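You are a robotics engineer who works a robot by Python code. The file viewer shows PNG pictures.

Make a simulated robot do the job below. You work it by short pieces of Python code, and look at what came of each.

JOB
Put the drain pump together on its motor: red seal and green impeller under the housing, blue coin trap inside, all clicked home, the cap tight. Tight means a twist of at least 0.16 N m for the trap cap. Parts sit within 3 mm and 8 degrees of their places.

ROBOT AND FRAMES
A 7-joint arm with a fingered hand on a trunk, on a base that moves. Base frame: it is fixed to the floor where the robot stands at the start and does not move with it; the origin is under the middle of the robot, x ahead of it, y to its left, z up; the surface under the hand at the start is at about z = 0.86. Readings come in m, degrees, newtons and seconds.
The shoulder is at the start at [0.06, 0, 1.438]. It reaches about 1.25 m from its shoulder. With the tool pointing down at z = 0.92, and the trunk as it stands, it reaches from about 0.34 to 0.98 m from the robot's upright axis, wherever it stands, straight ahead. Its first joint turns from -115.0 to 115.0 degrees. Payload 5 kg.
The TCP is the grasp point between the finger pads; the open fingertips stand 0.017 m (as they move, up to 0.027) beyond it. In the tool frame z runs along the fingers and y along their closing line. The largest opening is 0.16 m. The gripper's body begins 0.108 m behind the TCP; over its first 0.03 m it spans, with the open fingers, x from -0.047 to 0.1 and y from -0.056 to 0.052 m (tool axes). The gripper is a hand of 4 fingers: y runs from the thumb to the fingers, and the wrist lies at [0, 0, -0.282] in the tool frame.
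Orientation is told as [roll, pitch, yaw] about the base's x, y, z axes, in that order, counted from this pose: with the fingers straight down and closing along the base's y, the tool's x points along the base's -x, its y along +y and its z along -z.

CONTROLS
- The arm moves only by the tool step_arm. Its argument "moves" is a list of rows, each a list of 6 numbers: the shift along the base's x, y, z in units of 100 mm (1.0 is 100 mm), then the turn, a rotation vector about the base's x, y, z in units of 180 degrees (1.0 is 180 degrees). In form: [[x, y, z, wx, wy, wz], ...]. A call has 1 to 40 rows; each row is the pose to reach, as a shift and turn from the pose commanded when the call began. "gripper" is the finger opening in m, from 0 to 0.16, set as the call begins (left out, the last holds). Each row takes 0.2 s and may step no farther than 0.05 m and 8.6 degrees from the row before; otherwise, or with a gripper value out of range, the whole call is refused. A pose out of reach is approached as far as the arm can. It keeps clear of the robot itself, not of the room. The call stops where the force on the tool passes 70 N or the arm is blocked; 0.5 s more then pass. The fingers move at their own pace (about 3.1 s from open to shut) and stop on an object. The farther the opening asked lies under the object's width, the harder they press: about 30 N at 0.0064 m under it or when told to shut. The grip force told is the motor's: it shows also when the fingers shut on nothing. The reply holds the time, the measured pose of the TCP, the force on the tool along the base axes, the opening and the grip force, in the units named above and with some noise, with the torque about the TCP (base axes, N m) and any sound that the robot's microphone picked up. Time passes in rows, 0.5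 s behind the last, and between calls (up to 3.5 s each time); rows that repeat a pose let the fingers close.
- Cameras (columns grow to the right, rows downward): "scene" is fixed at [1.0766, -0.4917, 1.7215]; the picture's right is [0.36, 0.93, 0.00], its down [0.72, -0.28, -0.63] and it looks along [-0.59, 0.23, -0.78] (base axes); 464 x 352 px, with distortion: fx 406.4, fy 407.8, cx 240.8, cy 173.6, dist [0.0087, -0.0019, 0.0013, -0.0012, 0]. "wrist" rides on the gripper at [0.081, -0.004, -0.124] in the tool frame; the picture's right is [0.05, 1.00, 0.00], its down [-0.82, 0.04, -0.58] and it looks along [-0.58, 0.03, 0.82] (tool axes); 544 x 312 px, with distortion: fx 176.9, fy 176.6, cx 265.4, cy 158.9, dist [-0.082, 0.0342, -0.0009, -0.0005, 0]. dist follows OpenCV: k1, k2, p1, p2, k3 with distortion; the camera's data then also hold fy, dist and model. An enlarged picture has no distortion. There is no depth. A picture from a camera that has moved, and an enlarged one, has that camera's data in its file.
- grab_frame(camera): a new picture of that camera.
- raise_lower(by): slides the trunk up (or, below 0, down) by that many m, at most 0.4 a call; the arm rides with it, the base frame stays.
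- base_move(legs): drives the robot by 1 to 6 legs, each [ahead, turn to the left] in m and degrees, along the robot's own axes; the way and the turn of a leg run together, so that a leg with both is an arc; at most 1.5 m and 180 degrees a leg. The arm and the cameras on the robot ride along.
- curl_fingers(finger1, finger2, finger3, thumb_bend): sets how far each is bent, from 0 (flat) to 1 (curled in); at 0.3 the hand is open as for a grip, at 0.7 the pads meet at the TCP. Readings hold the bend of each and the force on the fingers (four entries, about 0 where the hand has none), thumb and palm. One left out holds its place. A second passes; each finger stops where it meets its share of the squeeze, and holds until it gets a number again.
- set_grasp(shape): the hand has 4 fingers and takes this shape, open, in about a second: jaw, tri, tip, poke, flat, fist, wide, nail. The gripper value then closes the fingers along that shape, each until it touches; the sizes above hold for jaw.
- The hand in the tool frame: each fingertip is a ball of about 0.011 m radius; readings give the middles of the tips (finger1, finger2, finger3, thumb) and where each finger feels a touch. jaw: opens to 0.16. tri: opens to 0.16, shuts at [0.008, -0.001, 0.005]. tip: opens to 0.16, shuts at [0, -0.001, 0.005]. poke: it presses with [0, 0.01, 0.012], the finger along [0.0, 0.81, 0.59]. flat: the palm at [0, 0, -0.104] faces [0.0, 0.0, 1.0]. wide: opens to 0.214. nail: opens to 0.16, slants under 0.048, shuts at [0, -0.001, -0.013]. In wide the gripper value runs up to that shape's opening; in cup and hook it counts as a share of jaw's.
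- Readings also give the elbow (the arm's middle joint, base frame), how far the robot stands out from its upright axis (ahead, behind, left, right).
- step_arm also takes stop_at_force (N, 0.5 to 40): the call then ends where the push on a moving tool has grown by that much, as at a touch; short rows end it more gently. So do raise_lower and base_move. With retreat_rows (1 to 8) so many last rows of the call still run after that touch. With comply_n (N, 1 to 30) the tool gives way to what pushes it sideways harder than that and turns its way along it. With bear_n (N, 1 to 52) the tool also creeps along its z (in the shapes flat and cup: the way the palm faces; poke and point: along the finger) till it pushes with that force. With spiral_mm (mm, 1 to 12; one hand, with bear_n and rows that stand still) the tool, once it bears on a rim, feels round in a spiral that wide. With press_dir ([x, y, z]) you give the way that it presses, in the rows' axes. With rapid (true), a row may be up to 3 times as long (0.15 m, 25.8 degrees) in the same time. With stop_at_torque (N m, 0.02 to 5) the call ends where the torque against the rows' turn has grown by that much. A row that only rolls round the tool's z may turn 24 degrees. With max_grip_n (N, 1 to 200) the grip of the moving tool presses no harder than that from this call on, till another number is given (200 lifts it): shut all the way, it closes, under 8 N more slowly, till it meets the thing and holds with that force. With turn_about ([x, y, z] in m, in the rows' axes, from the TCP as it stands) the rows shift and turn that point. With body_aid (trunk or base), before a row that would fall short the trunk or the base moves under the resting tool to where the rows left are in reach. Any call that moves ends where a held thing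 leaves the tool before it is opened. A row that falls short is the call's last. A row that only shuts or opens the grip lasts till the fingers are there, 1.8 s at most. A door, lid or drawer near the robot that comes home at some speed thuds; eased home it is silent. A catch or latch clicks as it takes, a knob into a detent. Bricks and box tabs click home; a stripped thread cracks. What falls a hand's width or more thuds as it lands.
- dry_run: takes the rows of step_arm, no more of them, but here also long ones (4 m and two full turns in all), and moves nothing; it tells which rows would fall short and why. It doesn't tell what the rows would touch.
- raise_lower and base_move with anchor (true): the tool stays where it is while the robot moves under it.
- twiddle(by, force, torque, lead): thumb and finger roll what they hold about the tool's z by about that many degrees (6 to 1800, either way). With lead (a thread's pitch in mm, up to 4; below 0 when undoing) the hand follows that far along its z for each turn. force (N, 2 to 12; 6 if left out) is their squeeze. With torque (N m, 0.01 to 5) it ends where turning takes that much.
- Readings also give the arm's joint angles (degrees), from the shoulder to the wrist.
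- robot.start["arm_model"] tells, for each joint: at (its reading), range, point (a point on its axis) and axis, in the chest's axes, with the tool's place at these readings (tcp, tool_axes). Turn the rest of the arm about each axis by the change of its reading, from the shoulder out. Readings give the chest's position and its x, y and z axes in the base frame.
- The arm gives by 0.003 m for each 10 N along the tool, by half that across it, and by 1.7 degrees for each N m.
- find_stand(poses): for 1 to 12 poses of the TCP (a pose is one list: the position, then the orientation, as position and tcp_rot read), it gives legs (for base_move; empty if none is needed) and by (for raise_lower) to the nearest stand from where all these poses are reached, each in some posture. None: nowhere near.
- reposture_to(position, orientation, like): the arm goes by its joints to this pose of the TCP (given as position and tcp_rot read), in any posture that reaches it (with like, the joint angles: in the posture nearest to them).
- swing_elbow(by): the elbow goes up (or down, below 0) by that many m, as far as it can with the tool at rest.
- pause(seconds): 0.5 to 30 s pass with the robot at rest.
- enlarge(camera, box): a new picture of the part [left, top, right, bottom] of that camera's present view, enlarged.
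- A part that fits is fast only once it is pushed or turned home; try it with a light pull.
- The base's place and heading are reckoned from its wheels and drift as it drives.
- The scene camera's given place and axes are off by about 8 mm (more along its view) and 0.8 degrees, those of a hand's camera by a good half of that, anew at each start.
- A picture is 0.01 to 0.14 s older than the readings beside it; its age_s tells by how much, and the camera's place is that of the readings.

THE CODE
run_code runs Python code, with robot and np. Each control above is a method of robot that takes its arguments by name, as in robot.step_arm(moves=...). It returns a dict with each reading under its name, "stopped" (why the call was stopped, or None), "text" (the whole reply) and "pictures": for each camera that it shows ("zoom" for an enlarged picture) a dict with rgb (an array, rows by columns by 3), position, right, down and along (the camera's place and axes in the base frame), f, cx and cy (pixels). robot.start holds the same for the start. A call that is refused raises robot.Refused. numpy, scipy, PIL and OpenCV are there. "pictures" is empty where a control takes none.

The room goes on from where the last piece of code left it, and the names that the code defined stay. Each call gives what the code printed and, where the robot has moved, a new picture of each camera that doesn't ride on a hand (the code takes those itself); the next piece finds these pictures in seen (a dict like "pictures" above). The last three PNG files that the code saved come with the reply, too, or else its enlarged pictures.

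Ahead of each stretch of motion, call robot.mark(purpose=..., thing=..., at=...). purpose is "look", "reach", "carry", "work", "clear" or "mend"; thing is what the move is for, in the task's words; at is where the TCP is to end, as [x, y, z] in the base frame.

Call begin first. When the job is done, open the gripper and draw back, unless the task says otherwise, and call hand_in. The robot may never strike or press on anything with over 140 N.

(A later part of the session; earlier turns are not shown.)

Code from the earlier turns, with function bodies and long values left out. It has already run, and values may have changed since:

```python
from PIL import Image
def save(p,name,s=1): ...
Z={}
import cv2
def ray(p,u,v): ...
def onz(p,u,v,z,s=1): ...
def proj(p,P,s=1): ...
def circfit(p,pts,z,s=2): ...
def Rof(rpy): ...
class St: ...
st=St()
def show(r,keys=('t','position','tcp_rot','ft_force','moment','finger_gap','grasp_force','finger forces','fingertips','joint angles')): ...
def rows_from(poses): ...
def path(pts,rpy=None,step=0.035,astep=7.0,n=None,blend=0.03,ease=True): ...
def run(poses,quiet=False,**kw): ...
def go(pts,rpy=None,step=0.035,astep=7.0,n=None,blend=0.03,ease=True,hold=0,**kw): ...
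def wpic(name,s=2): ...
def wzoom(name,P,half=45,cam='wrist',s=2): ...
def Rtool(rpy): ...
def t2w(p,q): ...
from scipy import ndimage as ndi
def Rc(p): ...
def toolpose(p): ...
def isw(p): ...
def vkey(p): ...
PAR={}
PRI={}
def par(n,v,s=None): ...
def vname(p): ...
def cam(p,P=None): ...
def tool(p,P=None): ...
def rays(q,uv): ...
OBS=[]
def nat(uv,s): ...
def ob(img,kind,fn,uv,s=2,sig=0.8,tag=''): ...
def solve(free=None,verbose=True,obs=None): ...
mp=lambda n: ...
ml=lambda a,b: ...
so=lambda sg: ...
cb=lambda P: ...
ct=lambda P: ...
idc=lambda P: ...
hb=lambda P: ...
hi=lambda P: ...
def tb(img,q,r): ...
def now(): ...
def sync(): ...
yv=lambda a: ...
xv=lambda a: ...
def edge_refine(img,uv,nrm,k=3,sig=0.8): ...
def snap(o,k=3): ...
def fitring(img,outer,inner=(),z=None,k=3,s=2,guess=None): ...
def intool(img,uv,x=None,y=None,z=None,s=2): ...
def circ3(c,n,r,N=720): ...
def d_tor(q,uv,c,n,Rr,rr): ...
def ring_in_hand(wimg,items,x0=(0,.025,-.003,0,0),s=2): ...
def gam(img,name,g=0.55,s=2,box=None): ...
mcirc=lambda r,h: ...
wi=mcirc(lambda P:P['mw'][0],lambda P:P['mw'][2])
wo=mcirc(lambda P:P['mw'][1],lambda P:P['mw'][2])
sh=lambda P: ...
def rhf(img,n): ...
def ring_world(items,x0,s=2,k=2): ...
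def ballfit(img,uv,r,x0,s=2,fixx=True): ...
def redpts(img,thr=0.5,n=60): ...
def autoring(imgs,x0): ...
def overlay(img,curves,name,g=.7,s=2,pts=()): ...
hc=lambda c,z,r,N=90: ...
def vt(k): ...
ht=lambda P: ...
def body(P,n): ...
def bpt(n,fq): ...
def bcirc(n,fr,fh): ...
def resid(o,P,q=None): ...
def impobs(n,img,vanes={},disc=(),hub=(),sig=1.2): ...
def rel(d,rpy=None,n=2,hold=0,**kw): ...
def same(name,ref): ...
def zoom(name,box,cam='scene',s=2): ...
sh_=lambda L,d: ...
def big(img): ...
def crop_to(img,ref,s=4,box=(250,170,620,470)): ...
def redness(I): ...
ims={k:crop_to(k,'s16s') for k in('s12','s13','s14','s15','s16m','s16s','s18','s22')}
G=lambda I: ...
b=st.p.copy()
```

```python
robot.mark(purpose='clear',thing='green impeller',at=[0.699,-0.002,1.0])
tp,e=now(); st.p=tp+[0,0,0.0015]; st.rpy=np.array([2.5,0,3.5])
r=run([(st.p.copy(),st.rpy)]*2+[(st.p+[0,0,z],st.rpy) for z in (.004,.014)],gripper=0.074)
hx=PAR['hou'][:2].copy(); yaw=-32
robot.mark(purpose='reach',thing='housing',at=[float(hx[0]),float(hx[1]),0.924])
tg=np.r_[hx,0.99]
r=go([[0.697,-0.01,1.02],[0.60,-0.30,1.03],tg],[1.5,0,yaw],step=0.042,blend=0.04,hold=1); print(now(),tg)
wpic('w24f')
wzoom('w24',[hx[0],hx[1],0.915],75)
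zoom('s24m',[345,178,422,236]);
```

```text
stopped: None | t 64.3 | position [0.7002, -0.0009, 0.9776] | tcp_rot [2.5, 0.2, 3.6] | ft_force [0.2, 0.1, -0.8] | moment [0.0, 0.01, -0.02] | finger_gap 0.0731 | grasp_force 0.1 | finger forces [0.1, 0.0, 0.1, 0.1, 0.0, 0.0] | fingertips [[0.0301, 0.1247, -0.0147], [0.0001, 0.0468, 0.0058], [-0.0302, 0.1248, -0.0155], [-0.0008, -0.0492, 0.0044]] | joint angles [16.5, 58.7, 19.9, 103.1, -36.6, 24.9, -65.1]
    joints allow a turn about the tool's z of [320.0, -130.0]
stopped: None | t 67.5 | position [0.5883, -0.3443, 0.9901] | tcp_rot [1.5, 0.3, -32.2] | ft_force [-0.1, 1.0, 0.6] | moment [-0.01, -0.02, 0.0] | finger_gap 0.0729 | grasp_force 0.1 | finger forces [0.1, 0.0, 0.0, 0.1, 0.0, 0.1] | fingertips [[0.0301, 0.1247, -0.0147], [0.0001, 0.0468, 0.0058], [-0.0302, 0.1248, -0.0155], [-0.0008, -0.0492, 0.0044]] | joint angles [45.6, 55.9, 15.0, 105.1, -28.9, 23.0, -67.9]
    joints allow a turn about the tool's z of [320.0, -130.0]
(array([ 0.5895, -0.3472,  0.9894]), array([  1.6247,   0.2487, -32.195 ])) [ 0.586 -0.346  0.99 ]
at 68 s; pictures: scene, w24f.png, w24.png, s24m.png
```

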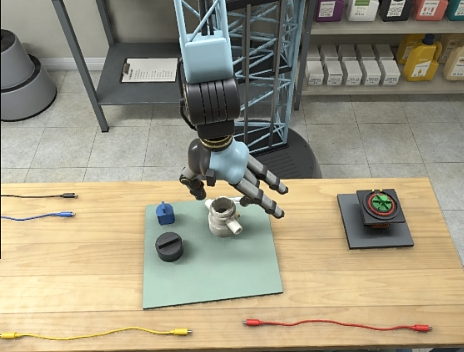

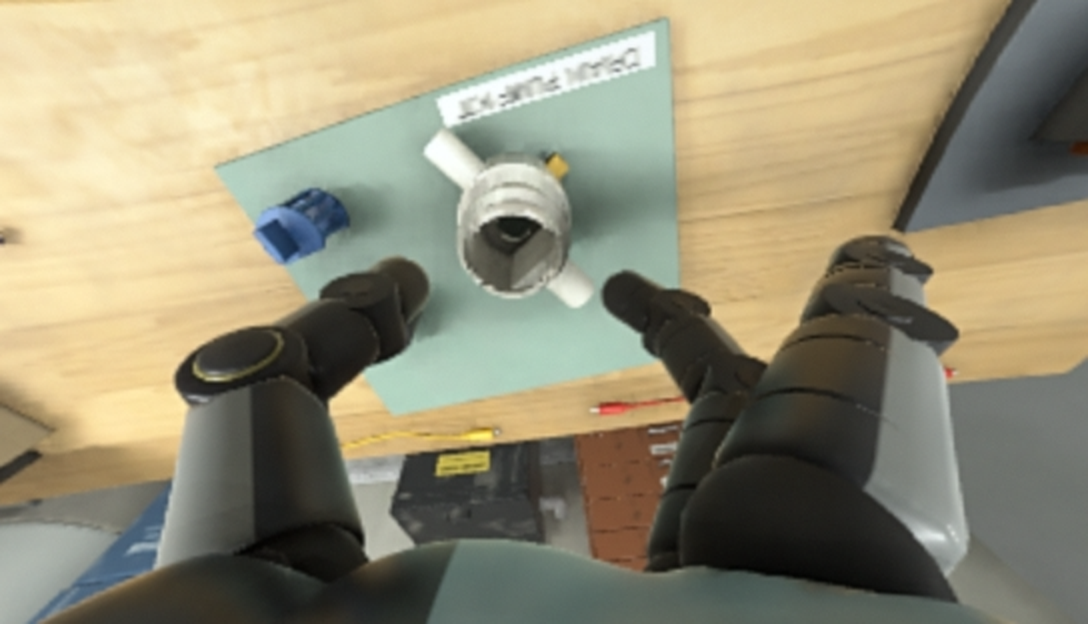

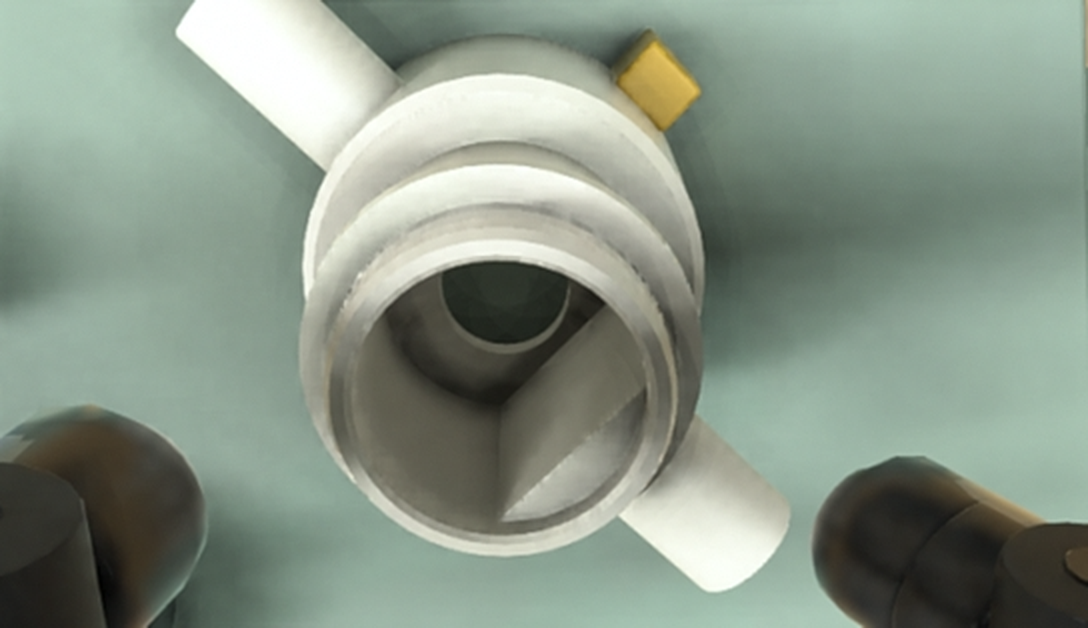

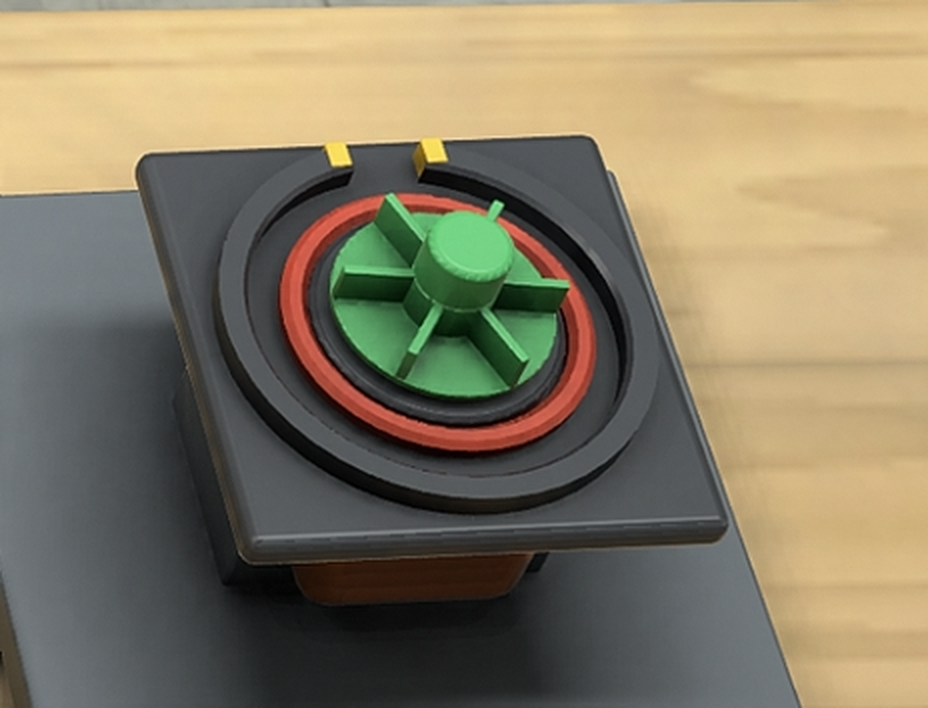

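```python
zoom('w24l',[232,62,322,114],'wrist')
zoom('w24b',[212,100,302,152],'wrist')
zoom('w24t',[108,88,198,140],'wrist')
zoom('w24a',[100,0,350,144],'wrist')
zoom('s24',[187,188,264,246])
gam('w24l','a.png',1); gam('w24b','b.png',.7); gam('w24t','c.png',.7)
```

```text
at 68 s; pictures: a.png, b.png, c.png
```

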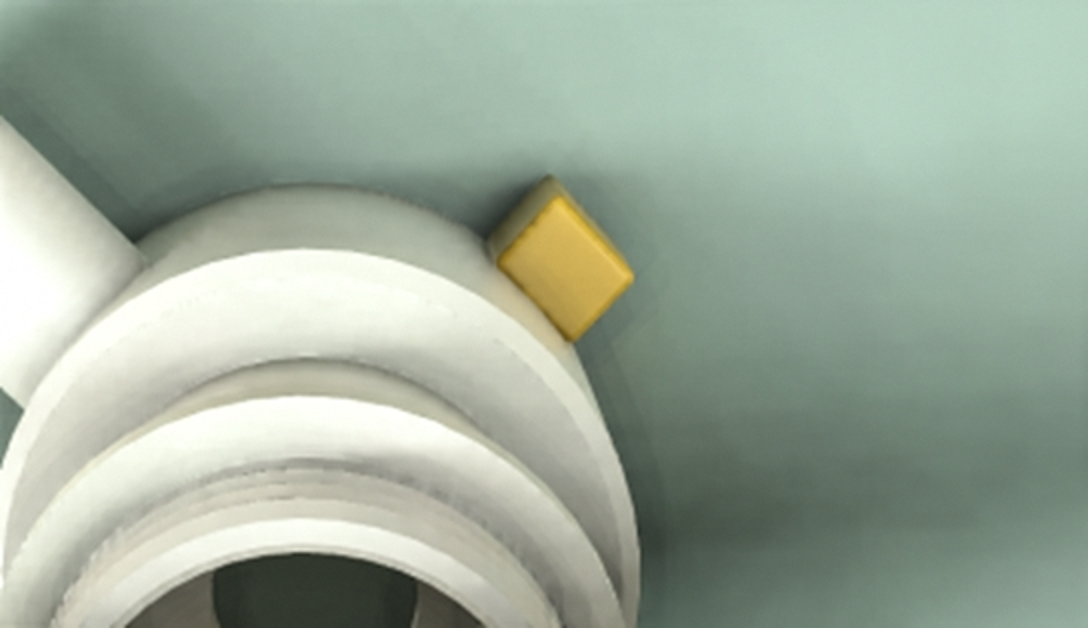

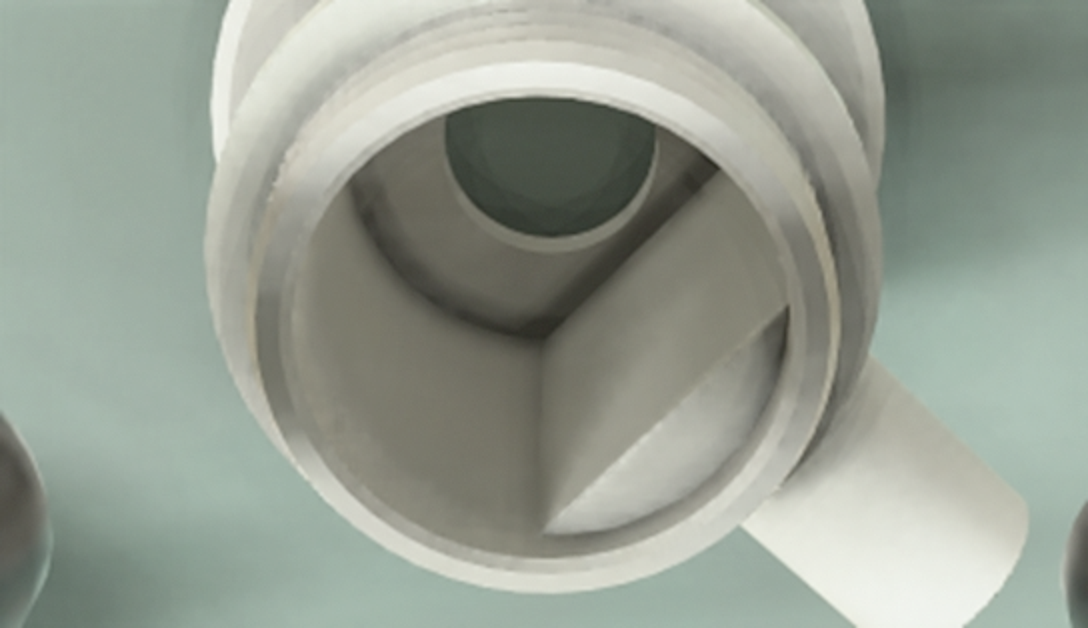

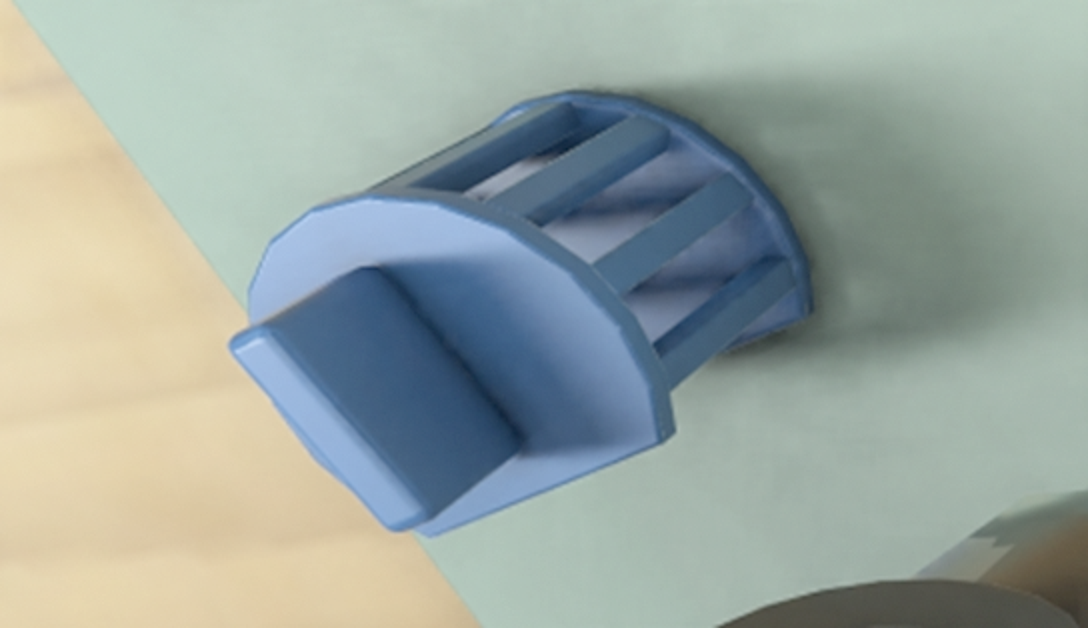

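View /workdir/runs/start0/w24a.png

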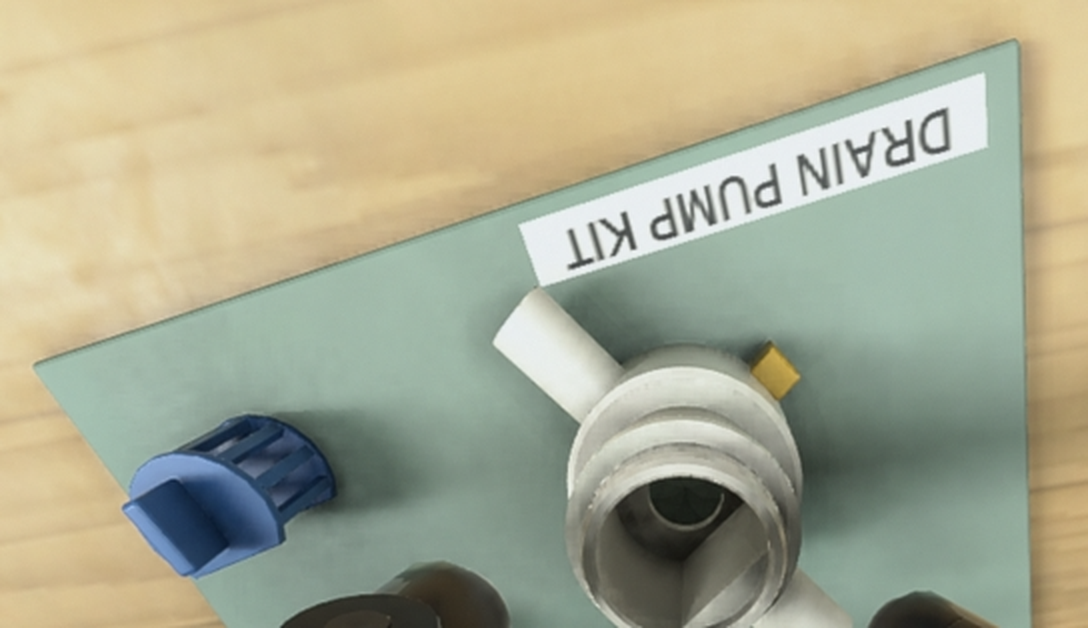

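```python
_res3=resid
def resid(o,P,q=None):
    if o['kind']=='cyl':
        q=q or cam(Z[o['img']],P); a,b,r=o['fn'](P); d=rays(q,o['uv']); n=np.cross(d,b-a); n/=np.linalg.norm(n,axis=1)[:,None]
        return (np.abs(n@(a-q['position']))-r)*q['f']/np.linalg.norm((a+b)/2-q['position'])
    return _res3(o,P,q)
n0=len(OBS)
par('H0',[.586,-.346,.8702,0,0,np.radians(103)],[.01,.01,.0002,1e-4,1e-4,.3])
par('hb',[.0347,.032,.030,.071,.021,.083],[.002,.01,.003,.01,.002,.01])   # r barrel, h barrel edge, r flange, h flange, r bore, h bore
par('hl',[.0445,.006,.010],[.005,.003,.005]); par('hs',[.010,.055,.008,.020,0,0],[.003,.02,.003,.02,.1,.1]); par('hf',[.014,.076,0],[.005,.01,.2])
def hobs(n,img,bottom=(),barrel=(),flange=(),bore=(),lug={},inlet=(),outlet=(),flat=(),sig=1.2,sn=2):
    k0=len(OBS)
    if len(bottom): ob(img,'c3',bcirc(n,lambda P:P['hb'][0],lambda P:.0004),bottom,sig=sig,tag='bottom')
    if len(barrel): ob(img,'c3',bcirc(n,lambda P:P['hb'][0],lambda P:P['hb'][1]),barrel,sig=sig,tag='barrel')
    if len(flange): ob(img,'c3',bcirc(n,lambda P:P['hb'][2],lambda P:P['hb'][3]),flange,sig=sig,tag='flange')
    if len(bore): ob(img,'c3',bcirc(n,lambda P:P['hb'][4],lambda P:P['hb'][5]),bore,sig=sig,tag='bore')
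    def sp(i,base):
        def f(P):
            c,R=body(P,n); a=base+P['hs'][4+i]; d=np.array([np.cos(a),np.sin(a),0]); h=np.array([0,0,P['hs'][2*i+1]])
            return c+R@(h+.03*d),c+R@(h+.06*d),P['hs'][2*i]
        return f
    if len(inlet): ob(img,'cyl',sp(0,-np.pi/2),inlet,sig=sig,tag='inlet')
    if len(outlet): ob(img,'cyl',sp(1,np.pi/2),outlet,sig=sig,tag='outlet')
    if len(flat):
        def f(P):
            c,R=body(P,n); a=-np.pi/2+P['hf'][2]; d=np.array([np.cos(a),np.sin(a),0]); t=np.array([-d[1],d[0],0]); m=P['hf'][0]*d+[0,0,P['hf'][1]]
            return c+R@(m-.01*t),c+R@(m+.01*t)
        ob(img,'line',f,flat,sig=sig,tag='flat')
    for (sy,top),uv in lug.items(): ob(img,'pt',bpt(n,lambda P,sy=sy,top=top:[P['hl'][0],sy*P['hl'][1],P['hl'][2]*top]),uv,sig=sig*1.4,tag='lug')
    return OBS[k0:]
N=[]
N+=hobs('H0','w24l',bottom=[(310,183),(200,206),(420,203)],barrel=[(305,249),(150,292),(50,380),(450,282),(570,385),(638,560)],flange=[(305,396),(150,440),(460,438),(580,545)],bore=[(305,553),(190,583),(430,583)],lug={(1,1):(558,194),(-1,1):(634,277),(1,0):(551,174)})
N+=hobs('H0','w24b',flange=[(205,255),(880,255)],bore=[(540,97),(400,138),(690,145)],flat=[(770,320),(680,397),(580,494)])
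N+=hobs('H0','w24',inlet=[(630,525),(690,580),(705,424),(775,490)],outlet=[(190,46),(310,154),(335,12),(395,77)])
N+=hobs('H0','housing',bottom=[(275,490),(330,567),(430,600),(520,580)],barrel=[(258,360),(300,455),(400,504),(470,505)],flange=[(271,245),(591,245),(330,360),(430,387),(530,355)],bore=[(316,215),(430,122),(542,215),(430,311)],
   lug={(-1,1):(634,318),(-1,0):(634,356),(1,1):(598,279)},inlet=[(480,447),(565,548),(575,372),(655,468)],outlet=[(222,212),(262,262)],flat=[(440,299),(525,246)],sig=1)
N+=hobs('H0','w1h',bottom=[(133,370),(160,270),(220,205),(450,156)],outlet=[(264,50),(284,205),(409,20),(422,180)],flat=[(520,621),(635,585)],sig=1.5)
N+=hobs('H0','w16h',bottom=[(232,200),(255,85),(245,278)],barrel=[(386,240),(410,115),(460,15)],inlet=[(490,520),(570,330),(680,540),(765,395)],sig=2)
ob('w24a','pt',mp('A'),(35,366),sig=1);ob('w24a','pt',mp('B'),(1017,42),sig=1);ob('w24a','pt',mp('L1'),(985,73),sig=1);ob('w24a','pt',mp('L2'),(988,146),sig=1)
fr=['H0','hb','hl','hs','hf',vname(Z['w24']),vname(Z['w16h'])]
solve(free=fr,obs=OBS[n0:],verbose=False)
for o in N:
    if o['kind']!='pt': snap(o,1.5)
solve(free=fr,obs=OBS[n0:])
print(np.degrees(PAR['H0'][5]),np.degrees(PAR['hs'][4:]),np.degrees(PAR['hf'][2]))
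```

```text
H0 [ 0.5861 -0.3463  0.8702  0.      0.      1.8613] +- [0.1 0.1 0.2 0.1 0.1 4.7]
hb [0.0343 0.0358 0.0298 0.0714 0.0209 0.0833] +- [0.1 0.5 0.1 0.5 0.1 0.5]
hl [0.0437 0.0058 0.0133] +- [0.2 0.2 0.7]
hs [ 0.011   0.0528  0.0099  0.0214 -0.0005 -0.0064] +- [0.1 0.5 0.2 0.6 5.9 6. ]
hf [ 0.0137  0.079  -0.0092] +- [ 0.2  0.4 13.2]
v17 [-0.0015  0.0014  0.0005  0.0003  0.0014  0.0004] +- [0.2 0.2 0.3 0.9 0.9 0.9]
v13 [ 0.0001  0.0003  0.0002  0.0002  0.0001 -0.0002] +- [0.4 0.3 0.4 1.  1.  1. ]
  big w24a pt  [-3.5 -0.2]
  big w24a pt  [-1.  -3.4]
106.64691726746344 [-0.0258 -0.3657] -0.5274212851122572
at 68 s; pictures: none, as the robot has not moved
```

```python
yaw=-27
tp,R=tool(Z['w24']); print(tp); st.p=tp.copy()
tg=np.r_[PAR['H0'][:2],0.904]+0.0003*yv(yaw)
robot.mark(purpose='reach',thing='housing',at=[float(x) for x in tg])
r=go([tg+[0,0,0.06],tg],[1.5,0,yaw],step=0.022,hold=1,gripper=0.086); print(now(),tg)
wzoom('w25',[tg[0]-0.01,tg[1]+0.005,0.90],95)
wzoom('s25',[0.57,-0.34,0.90],45,'scene');
```

```text
[ 0.588  -0.3458  0.99  ]
stopped: None | t 69.1 | position [0.587, -0.346, 0.9041] | tcp_rot [1.2, 0.2, -27.2] | ft_force [0.0, -0.2, 0.3] | moment [0.02, 0.02, -0.01] | finger_gap 0.0843 | grasp_force 0.0 | finger forces [0.1, 0.1, 0.0, 0.0, 0.1, 0.0] | fingertips [[0.0301, 0.1247, -0.0147], [0.0, 0.0525, 0.0067], [-0.0302, 0.1248, -0.0155], [0.0004, -0.0553, 0.0041]] | joint angles [43.4, 64.6, 12.0, 100.8, -32.5, 18.3, -69.6]
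    joints allow a turn about the tool's z of [320.0, -130.0]
(array([ 0.5862, -0.346 ,  0.9034]), array([  1.3431,   0.1723, -27.2752])) [ 0.5862 -0.3461  0.904 ]
at 69 s; pictures: scene, w25.png, s25.png
```

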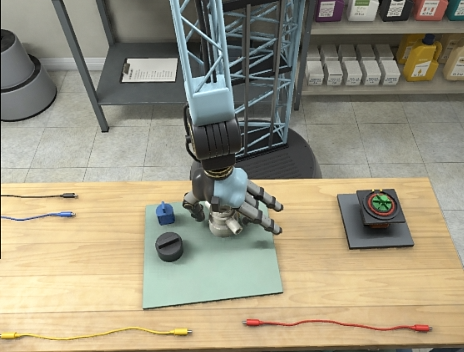

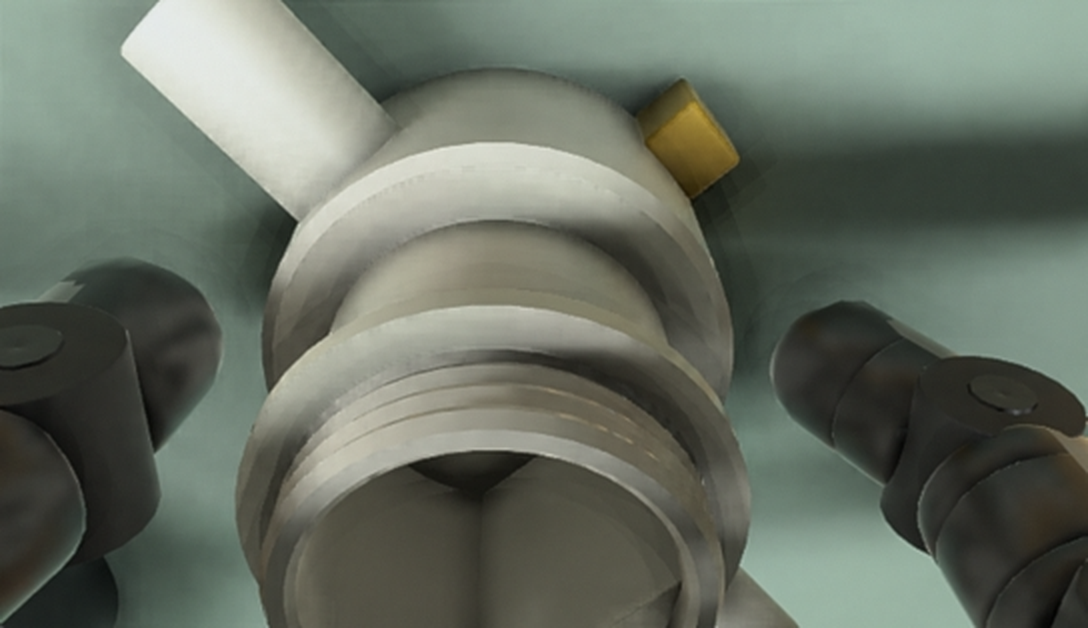

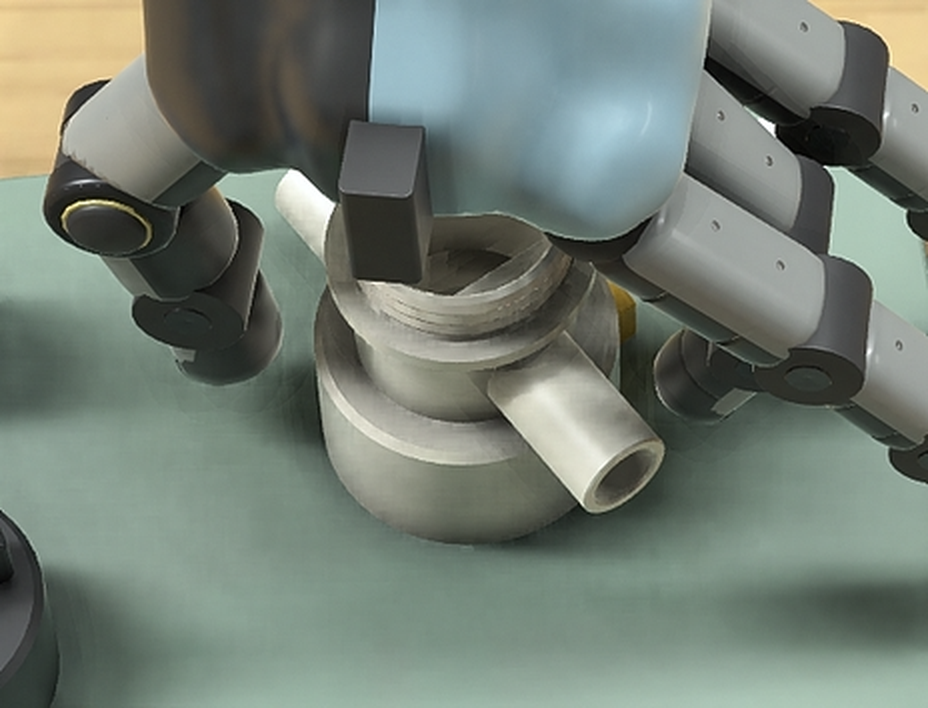

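```python
def loosen(img):
    n=vname(Z[img]); PRI[n]=(np.zeros(6),np.array([.0012]*3+[.002]*3)); return n
n0=len(OBS)
N=hobs('H0','w25',bottom=[(505,67),(410,87),(600,90)],barrel=[(495,141),(370,172),(285,255),(262,335),(620,175),(705,255),(734,345)],flange=[(495,305),(340,345),(250,435),(235,495),(650,350),(735,440),(750,505)],bore=[(490,450),(360,495),(620,497),(296,600)],lug={(1,1):(695,103),(-1,1):(740,160),(1,0):(684,78)},outlet=[(135,65),(285,205),(300,18),(380,102)],sig=1.5)
n=loosen('w25'); solve(free=[n],obs=OBS[n0:],verbose=False)
for o in N:
    if o['kind']!='pt': snap(o,1.5)
solve(free=[n],obs=OBS[n0:])
tp,R=tool(Z['w25']); print(tp,R.T@(PAR['H0'][:3]+[0,0,.028]-tp))
```

```text
v18 [ 0.001  -0.0006  0.     -0.0012 -0.      0.0009] +- [0.2 0.1 0.4 1.8 1.8 1.9]
  big w25 c3 bore [ 0.4 -3.3 -4.9  0.2]
[ 0.5873 -0.3466  0.9034] [ 0.0012 -0.0004  0.0052]
at 69 s; pictures: none, as the robot has not moved
```

```python
r=rel(-0.001*xv(yaw),n=1,hold=3,gripper=0.05,max_grip_n=25); print(now())
same('w26','w25'); same('s26','s25');
```

```text
stopped: None | t 70.4 | position [0.5845, -0.3452, 0.9029] | tcp_rot [1.2, 0.2, -27.2] | ft_force [0.6, 0.2, -0.7] | moment [0.01, 0.02, 0.01] | finger_gap 0.0623 | grasp_force 25.1 | finger forces [0.0, 22.4, 0.1, 0.1, 22.2, 0.1] | fingertips [[0.0293, 0.1162, -0.0063], [0.0008, 0.0412, 0.0054], [-0.03, 0.1142, -0.0073], [-0.0004, -0.0437, 0.0035]] | joint angles [43.3, 64.6, 11.9, 101.0, -32.6, 18.1, -69.5]
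    mean force [0.26, 0.31, 0.06]
    touch [None, [-0.0005, 0.0351, 0.0056], None, [0.0025, -0.0336, 0.0039]]
    joints allow a turn about the tool's z of [320.0, -130.0]
(array([ 0.5845, -0.3466,  0.9029]), array([  1.2112,   0.1045, -27.295 ]))
at 70 s; pictures: scene, w26.png, s26.png
```

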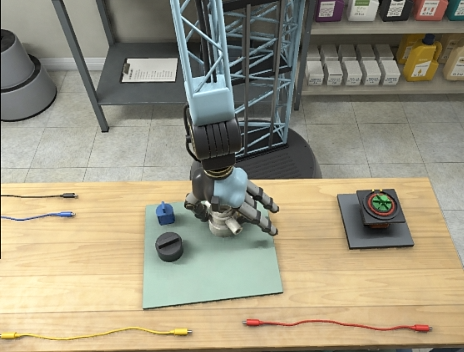

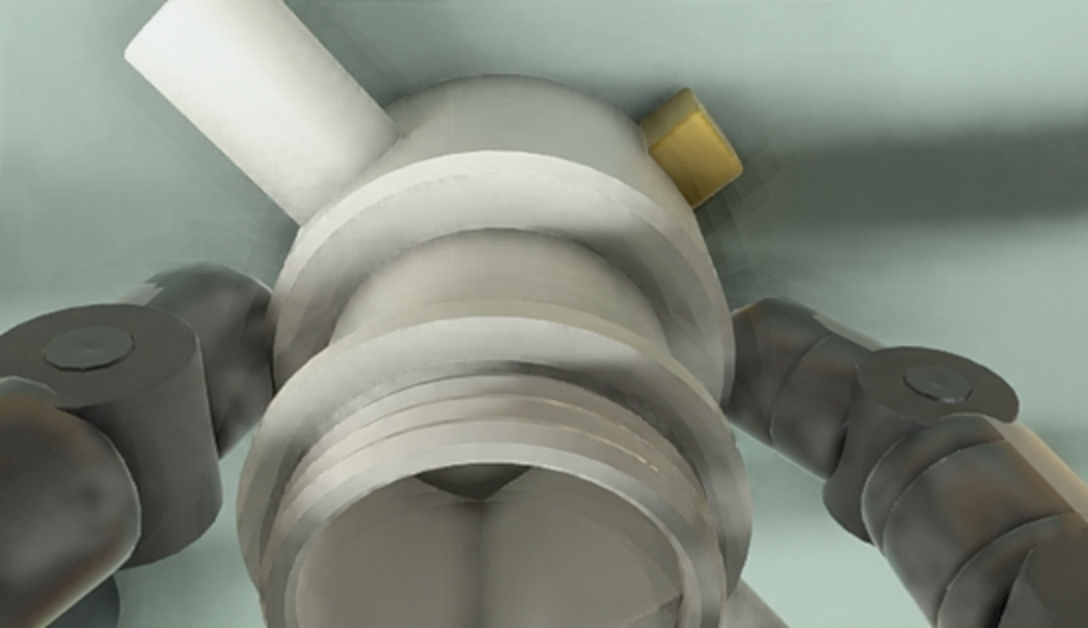

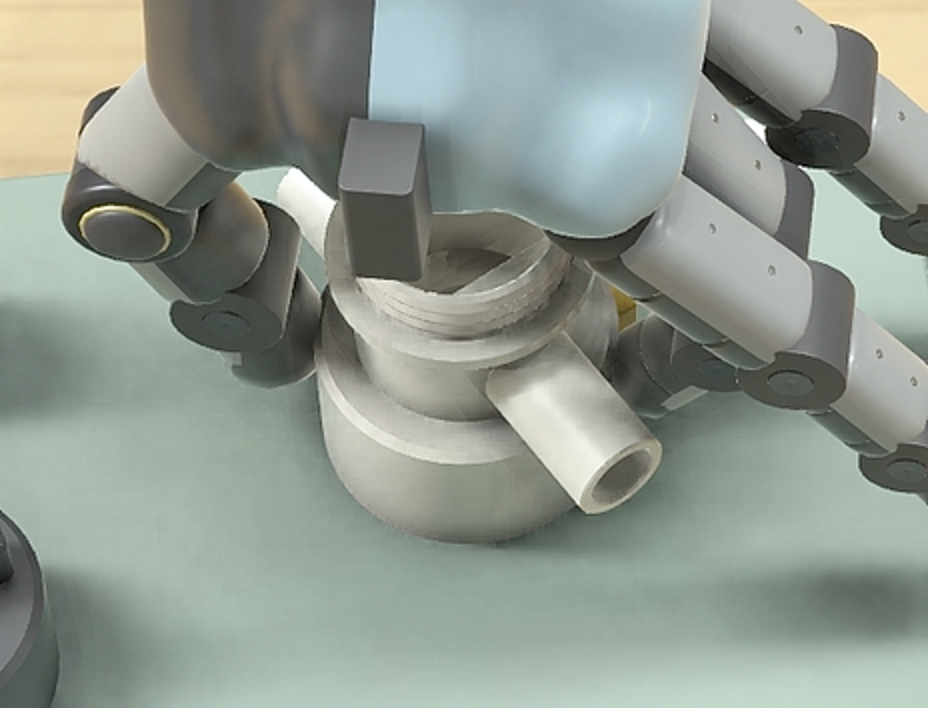

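```python
mo=PAR['mo'].copy(); yaw=28.3
robot.mark(purpose='carry',thing='housing',at=[float(mo[0]),float(mo[1]),0.963])
st.p=np.array([0.5858,-0.3462,0.903])
tg=np.r_[mo[:2],1.0]
r=go([[0.587,-0.344,0.98],[0.63,-0.22,1.035],[mo[0],mo[1]-0.002,1.04],tg],[1.5,0,yaw],step=0.036,blend=0.035,hold=1); print(now(),tg)
wzoom('w27',[mo[0]-0.015,mo[1]-0.008,0.97],95)
wzoom('s27',[0.684,0.008,0.975],48,'scene');
```

```text
stopped: None | t 74.4 | position [0.699, -0.0002, 1.001] | tcp_rot [1.5, 0.1, 28.3] | ft_force [0.6, -0.4, -0.7] | moment [-0.03, 0.01, 0.01] | finger_gap 0.0622 | grasp_force 25.2 | finger forces [0.0, 22.9, 0.1, 0.0, 22.8, 0.1] | fingertips [[0.0299, 0.0941, 0.0035], [0.0008, 0.0412, 0.0054], [-0.0297, 0.095, 0.0053], [-0.0004, -0.0437, 0.0035]] | joint angles [20.0, 57.7, 25.4, 103.8, -44.1, 29.5, -83.6]
    touch [None, [-0.0014, 0.0337, 0.0061], None, [0.0014, -0.0344, 0.0038]]
    joints allow a turn about the tool's z of [340.0, -100.0]
(array([ 0.6988, -0.0006,  1.0002]), array([ 1.7198,  0.1775, 28.1737])) [ 0.6995 -0.0012  1.    ]
at 74 s; pictures: scene, w27.png, s27.png
```

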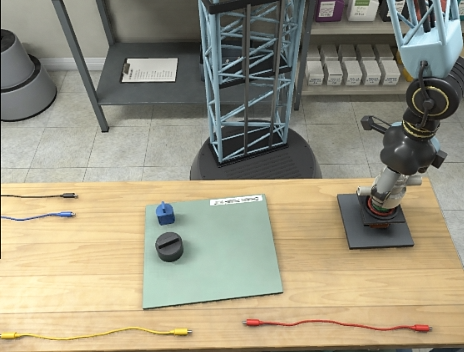

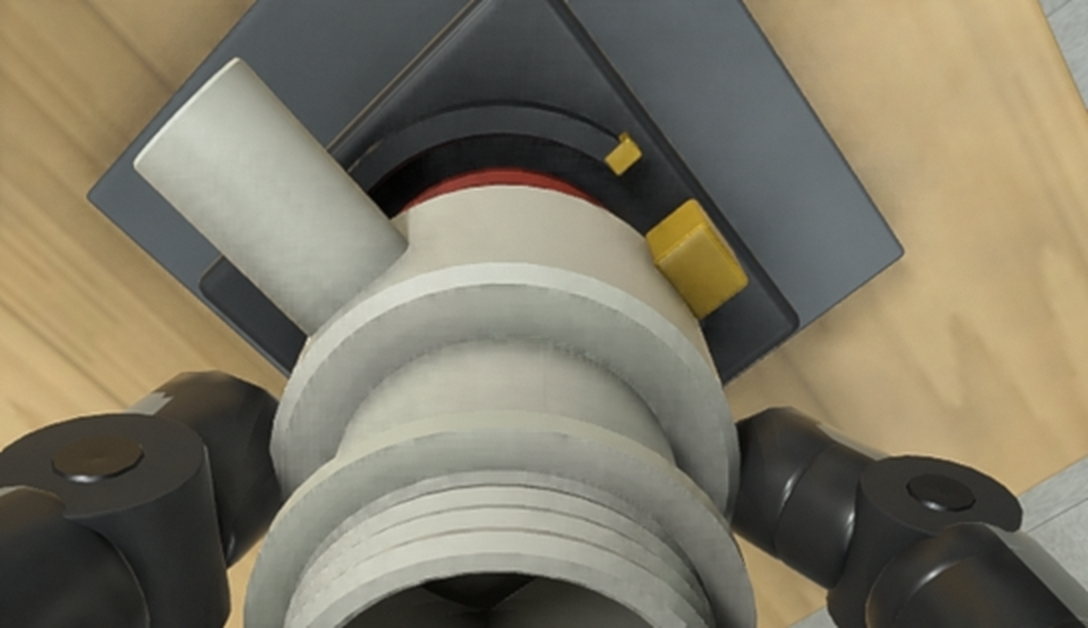

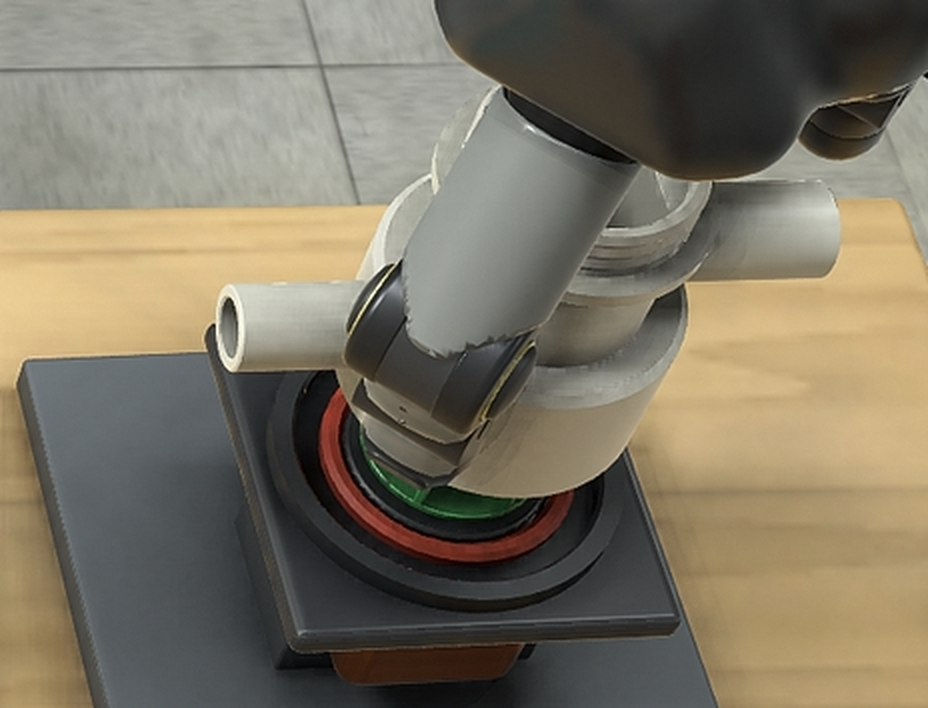

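```python
def hfit(n,wimg,x0,hw,simg,hs,mw,extra=()):
    n0=len(OBS); par(n,x0,[.02,.02,.02,.1,.1,.3]); N=[]
    N+=hobs(n,wimg,sig=1.5,**hw); N+=hobs(n,simg,sig=1,**hs)
    for fn,uv in mw:
        if len(uv)==2 and np.ndim(uv)==1: ob(wimg,'pt',fn,uv,sig=1.5,tag='mp')
        else: ob(wimg,'circ',fn,uv,sig=1.5,tag='mc'); N.append(OBS[-1])
    v=loosen(wimg); fr=[n,v]+list(extra)
    solve(free=fr,obs=OBS[n0:],verbose=False)
    for o in N:
        if o['kind']!='pt': snap(o,1.5)
    solve(free=fr,obs=OBS[n0:])
    print('offset',PAR[n][:3]-PAR['mo'],'angles',np.degrees(PAR[n][3:]),'tcp',tool(Z[wimg])[0])
par('F',[.654,.095,.8739],[.1,.1,.0005]); n0=len(OBS); ob('w10a','pt',lambda P:P['F'],(833,212),sig=1); solve(free=['F'],obs=OBS[n0:])
hfit('H27','w27',[.70,0,.967,0,0,np.radians(162)],
  dict(bottom=[(510,185),(420,202),(600,206)],barrel=[(510,261),(380,290),(295,365),(271,445),(630,296),(712,370),(739,460)],flange=[(500,411),(350,455),(262,545),(660,465),(740,550)],bore=[(490,573),(380,603),(600,605)],lug={(1,1):(706,222),(-1,1):(749,281),(1,0):(694,198)},outlet=[(150,180),(295,322),(255,75),(385,215)]),
  's27',dict(bottom=[(510,497),(460,490),(570,488),(612,464)],barrel=[(560,410),(630,397),(678,355),(689,315)],flange=[(610,296),(670,280)],inlet=[(730,181),(815,180),(710,280),(815,276)],outlet=[(245,284),(350,281),(245,372),(335,369)]),
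  [(wi,[(500,133),(420,148),(575,150)]),(wo,[(500,106),(400,128),(580,120)]),(lambda P:P['Y1'],(623,157)),(lambda P:P['F'],(902,252))])
k=(PAR['Y1']+PAR['Y2'])/2-PAR['mo']; print('key',np.degrees(np.arctan2(k[1],k[0])))
```

```text
F [0.6523 0.0914 0.8739] +- [0.5 0.6 0.5]
H27 [ 0.6989 -0.0006  0.9666  0.0102 -0.0007  2.809 ] +- [0.3 0.4 0.5 4.2 4.1 3.9]
v19 [ 0.0003  0.     -0.0014 -0.0003  0.0003  0.0001] +- [0.3 0.4 0.7 1.8 1.9 1.9]
  big w27 c3 flange [ 8.1  2.8 -0.   1.7  0.8]
  big w27 c3 bore [-1.3 -2.5 -7.2]
offset [-0.0006  0.0006  0.0366] angles [  0.5866  -0.0383 160.9455] tcp [ 0.6992 -0.0006  0.9988]
key 161.97245893967647
at 74 s; pictures: none, as the robot has not moved
```

```python
yaw=29.3
tg=st.p+[0.0006,-0.0005,-0.0275]
r=go([tg],[1.05,0,yaw],step=0.01,hold=1); print(now(),tg)
wzoom('w28',[mo[0]-0.02,mo[1]-0.008,0.945],85)
wzoom('s28',[0.684,0.008,0.955],44,'scene')
gam('w28','w28.png',.75); gam('s28','s28.png',.75)
```

```text
stopped: None | t 75.7 | position [0.6999, 0.0004, 0.9739] | tcp_rot [0.8, 0.2, 29.0] | ft_force [-0.2, 0.4, -1.9] | moment [0.0, 0.03, -0.02] | finger_gap 0.0622 | grasp_force 24.4 | finger forces [0.0, 22.8, 0.1, 0.0, 22.7, 0.0] | fingertips [[0.0299, 0.0941, 0.0035], [0.0008, 0.0412, 0.0054], [-0.0297, 0.095, 0.0053], [-0.0004, -0.0437, 0.0035]] | joint angles [19.0, 60.3, 24.2, 102.8, -47.5, 28.1, -81.3]
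    touch [None, [-0.0012, 0.0345, 0.0062], None, [0.0008, -0.0337, 0.0041]]
    joints allow a turn about the tool's z of [340.0, -100.0]
(array([0.6999, 0.0004, 0.973 ]), array([ 0.8059,  0.096 , 28.9449])) [ 0.7001 -0.0017  0.9725]
at 76 s; pictures: scene, w28.png, s28.png
```

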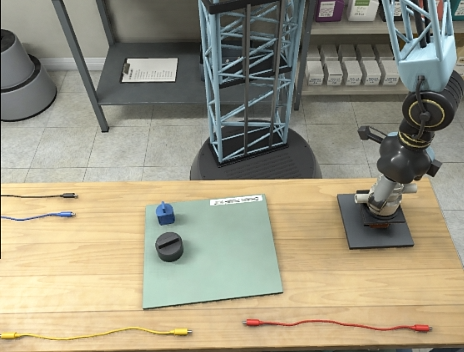

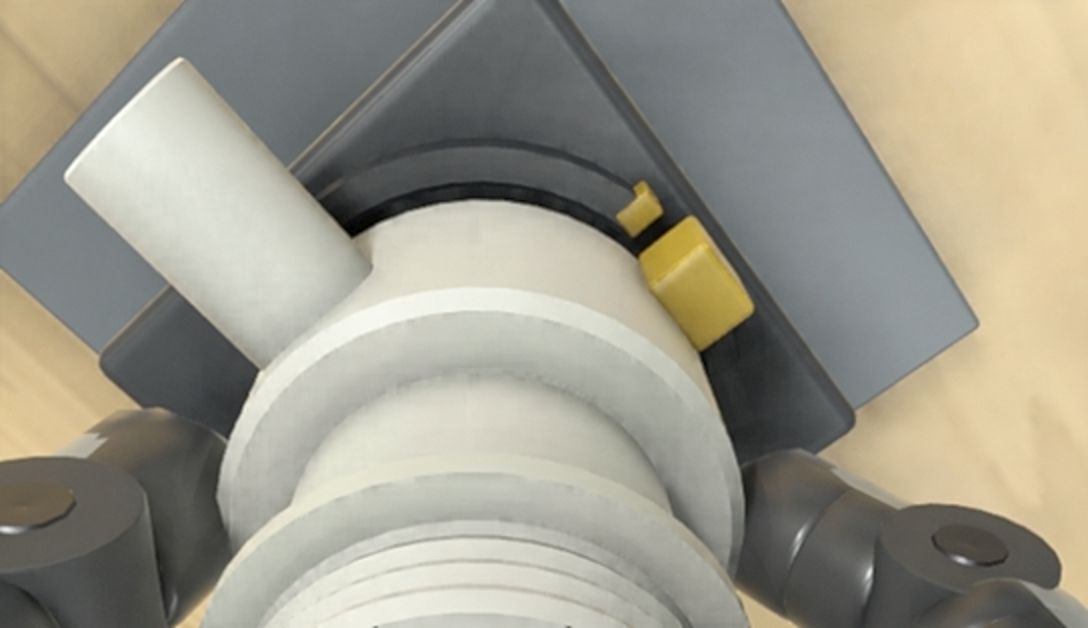

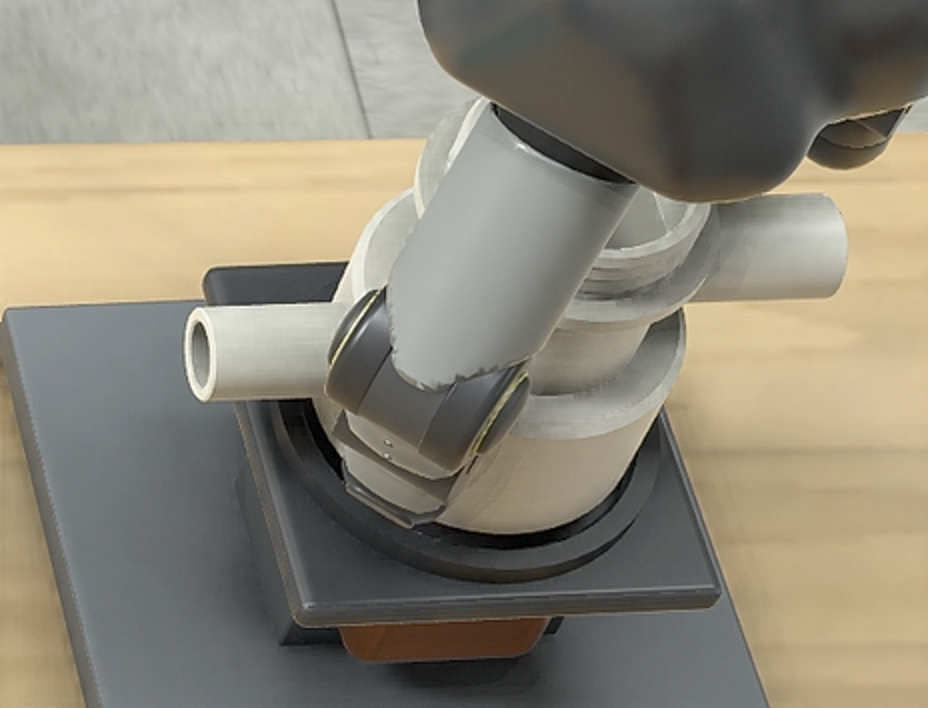

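```python
hfit('H28','w28',[.70,0,.9395,0,0,np.radians(162)],
  dict(bottom=[(485,199),(390,217),(590,224)],barrel=[(480,288),(340,319),(245,405),(218,495),(620,326),(712,412),(745,510)],flange=[(475,454),(310,500),(215,600),(650,512),(735,605)],lug={(1,1):(707,244),(-1,1):(754,310),(1,0):(693,215)},outlet=[(82,196),(245,353),(200,78),(345,228)]),
  's28',dict(bottom=[(500,534),(450,527),(560,527),(605,498)],barrel=[(560,439),(625,426),(674,380),(687,335)],flange=[(600,321),(665,305)],inlet=[(735,196),(820,194),(710,301),(820,298)],outlet=[(215,305),(325,302),(215,401),(315,398)]),
  [(wi,[(480,182),(390,199),(575,200)]),(wo,[(480,147),(370,172),(580,168)]),(lambda P:P['Y1'],(640,212)),(lambda P:P['F'],(978,323))])
c,R=body(PAR,'H28'); kd=(k/np.linalg.norm(k[:2]))*[1,1,0]; kt=np.array([-kd[1],kd[0],0])
print('lug lateral',(c+R@[.038,0,0]-PAR['mo'])@kt,'gap centres',(PAR['Y1']-PAR['mo'])@kt,(PAR['Y2']-PAR['mo'])@kt)
```

```text
H28 [ 0.7    -0.0012  0.9391  0.0012 -0.0102  2.8232] +- [0.2 0.4 0.4 4.2 3.9 3.6]
v20 [-0.0003 -0.0015 -0.0003 -0.0004  0.0001 -0.0009] +- [0.2 0.3 0.7 1.9 1.9 1.9]
  big w28 c3 flange [ 5.6  1.4 -2.8  0.7 -1.6]
offset [ 0.0004 -0.      0.0092] angles [  0.0677  -0.5843 161.759 ] tcp [ 0.6996 -0.0011  0.9727]
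lug lateral -0.00025943146619118523 gap centres 0.009356817727470372 -0.009356817727470337
at 76 s; pictures: none, as the robot has not moved
```

```python
robot.mark(purpose='work',thing='housing',at=[float(mo[0]),float(mo[1]),0.963])
b=st.p.copy()
r=run([(b+[-0.0003,0,-z],st.rpy) for z in (.002,.0045,.007,.009,.011)],stop_at_force=5); print(now())
same('w29','w28'); same('s29','s28');
```

```text
stopped: stopped in row 4: the force on the tool changed by as much as was asked; the commanded pose now lies on the row's line, as far along as the tool got | t 77.0 | position [0.7, -0.0001, 0.969] | tcp_rot [0.8, 0.2, 29.0] | ft_force [0.0, -0.2, -1.2] | moment [0.01, -0.01, 0.02] | finger_gap 0.0622 | grasp_force 24.7 | finger forces [0.0, 23.9, 0.0, 0.1, 23.6, 0.1] | fingertips [[0.0299, 0.0941, 0.0035], [0.0004, 0.0409, 0.0064], [-0.0297, 0.095, 0.0053], [-0.0004, -0.0437, 0.0035]] | joint angles [18.8, 60.7, 23.9, 102.7, -47.7, 27.8, -81.2]
    touch [None, [-0.0015, 0.0338, 0.006], None, [0.0018, -0.0346, 0.0044]]
    joints allow a turn about the tool's z of [340.0, -100.0]
    stopped in row 4 the force on the tool changed by as much as was asked; the commanded pose now lies on the row's line, as far along as the tool got
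(array([ 0.7002, -0.0007,  0.9687]), array([ 0.8771,  0.0804, 29.0756]))
at 77 s; pictures: scene, w29.png, s29.png
```

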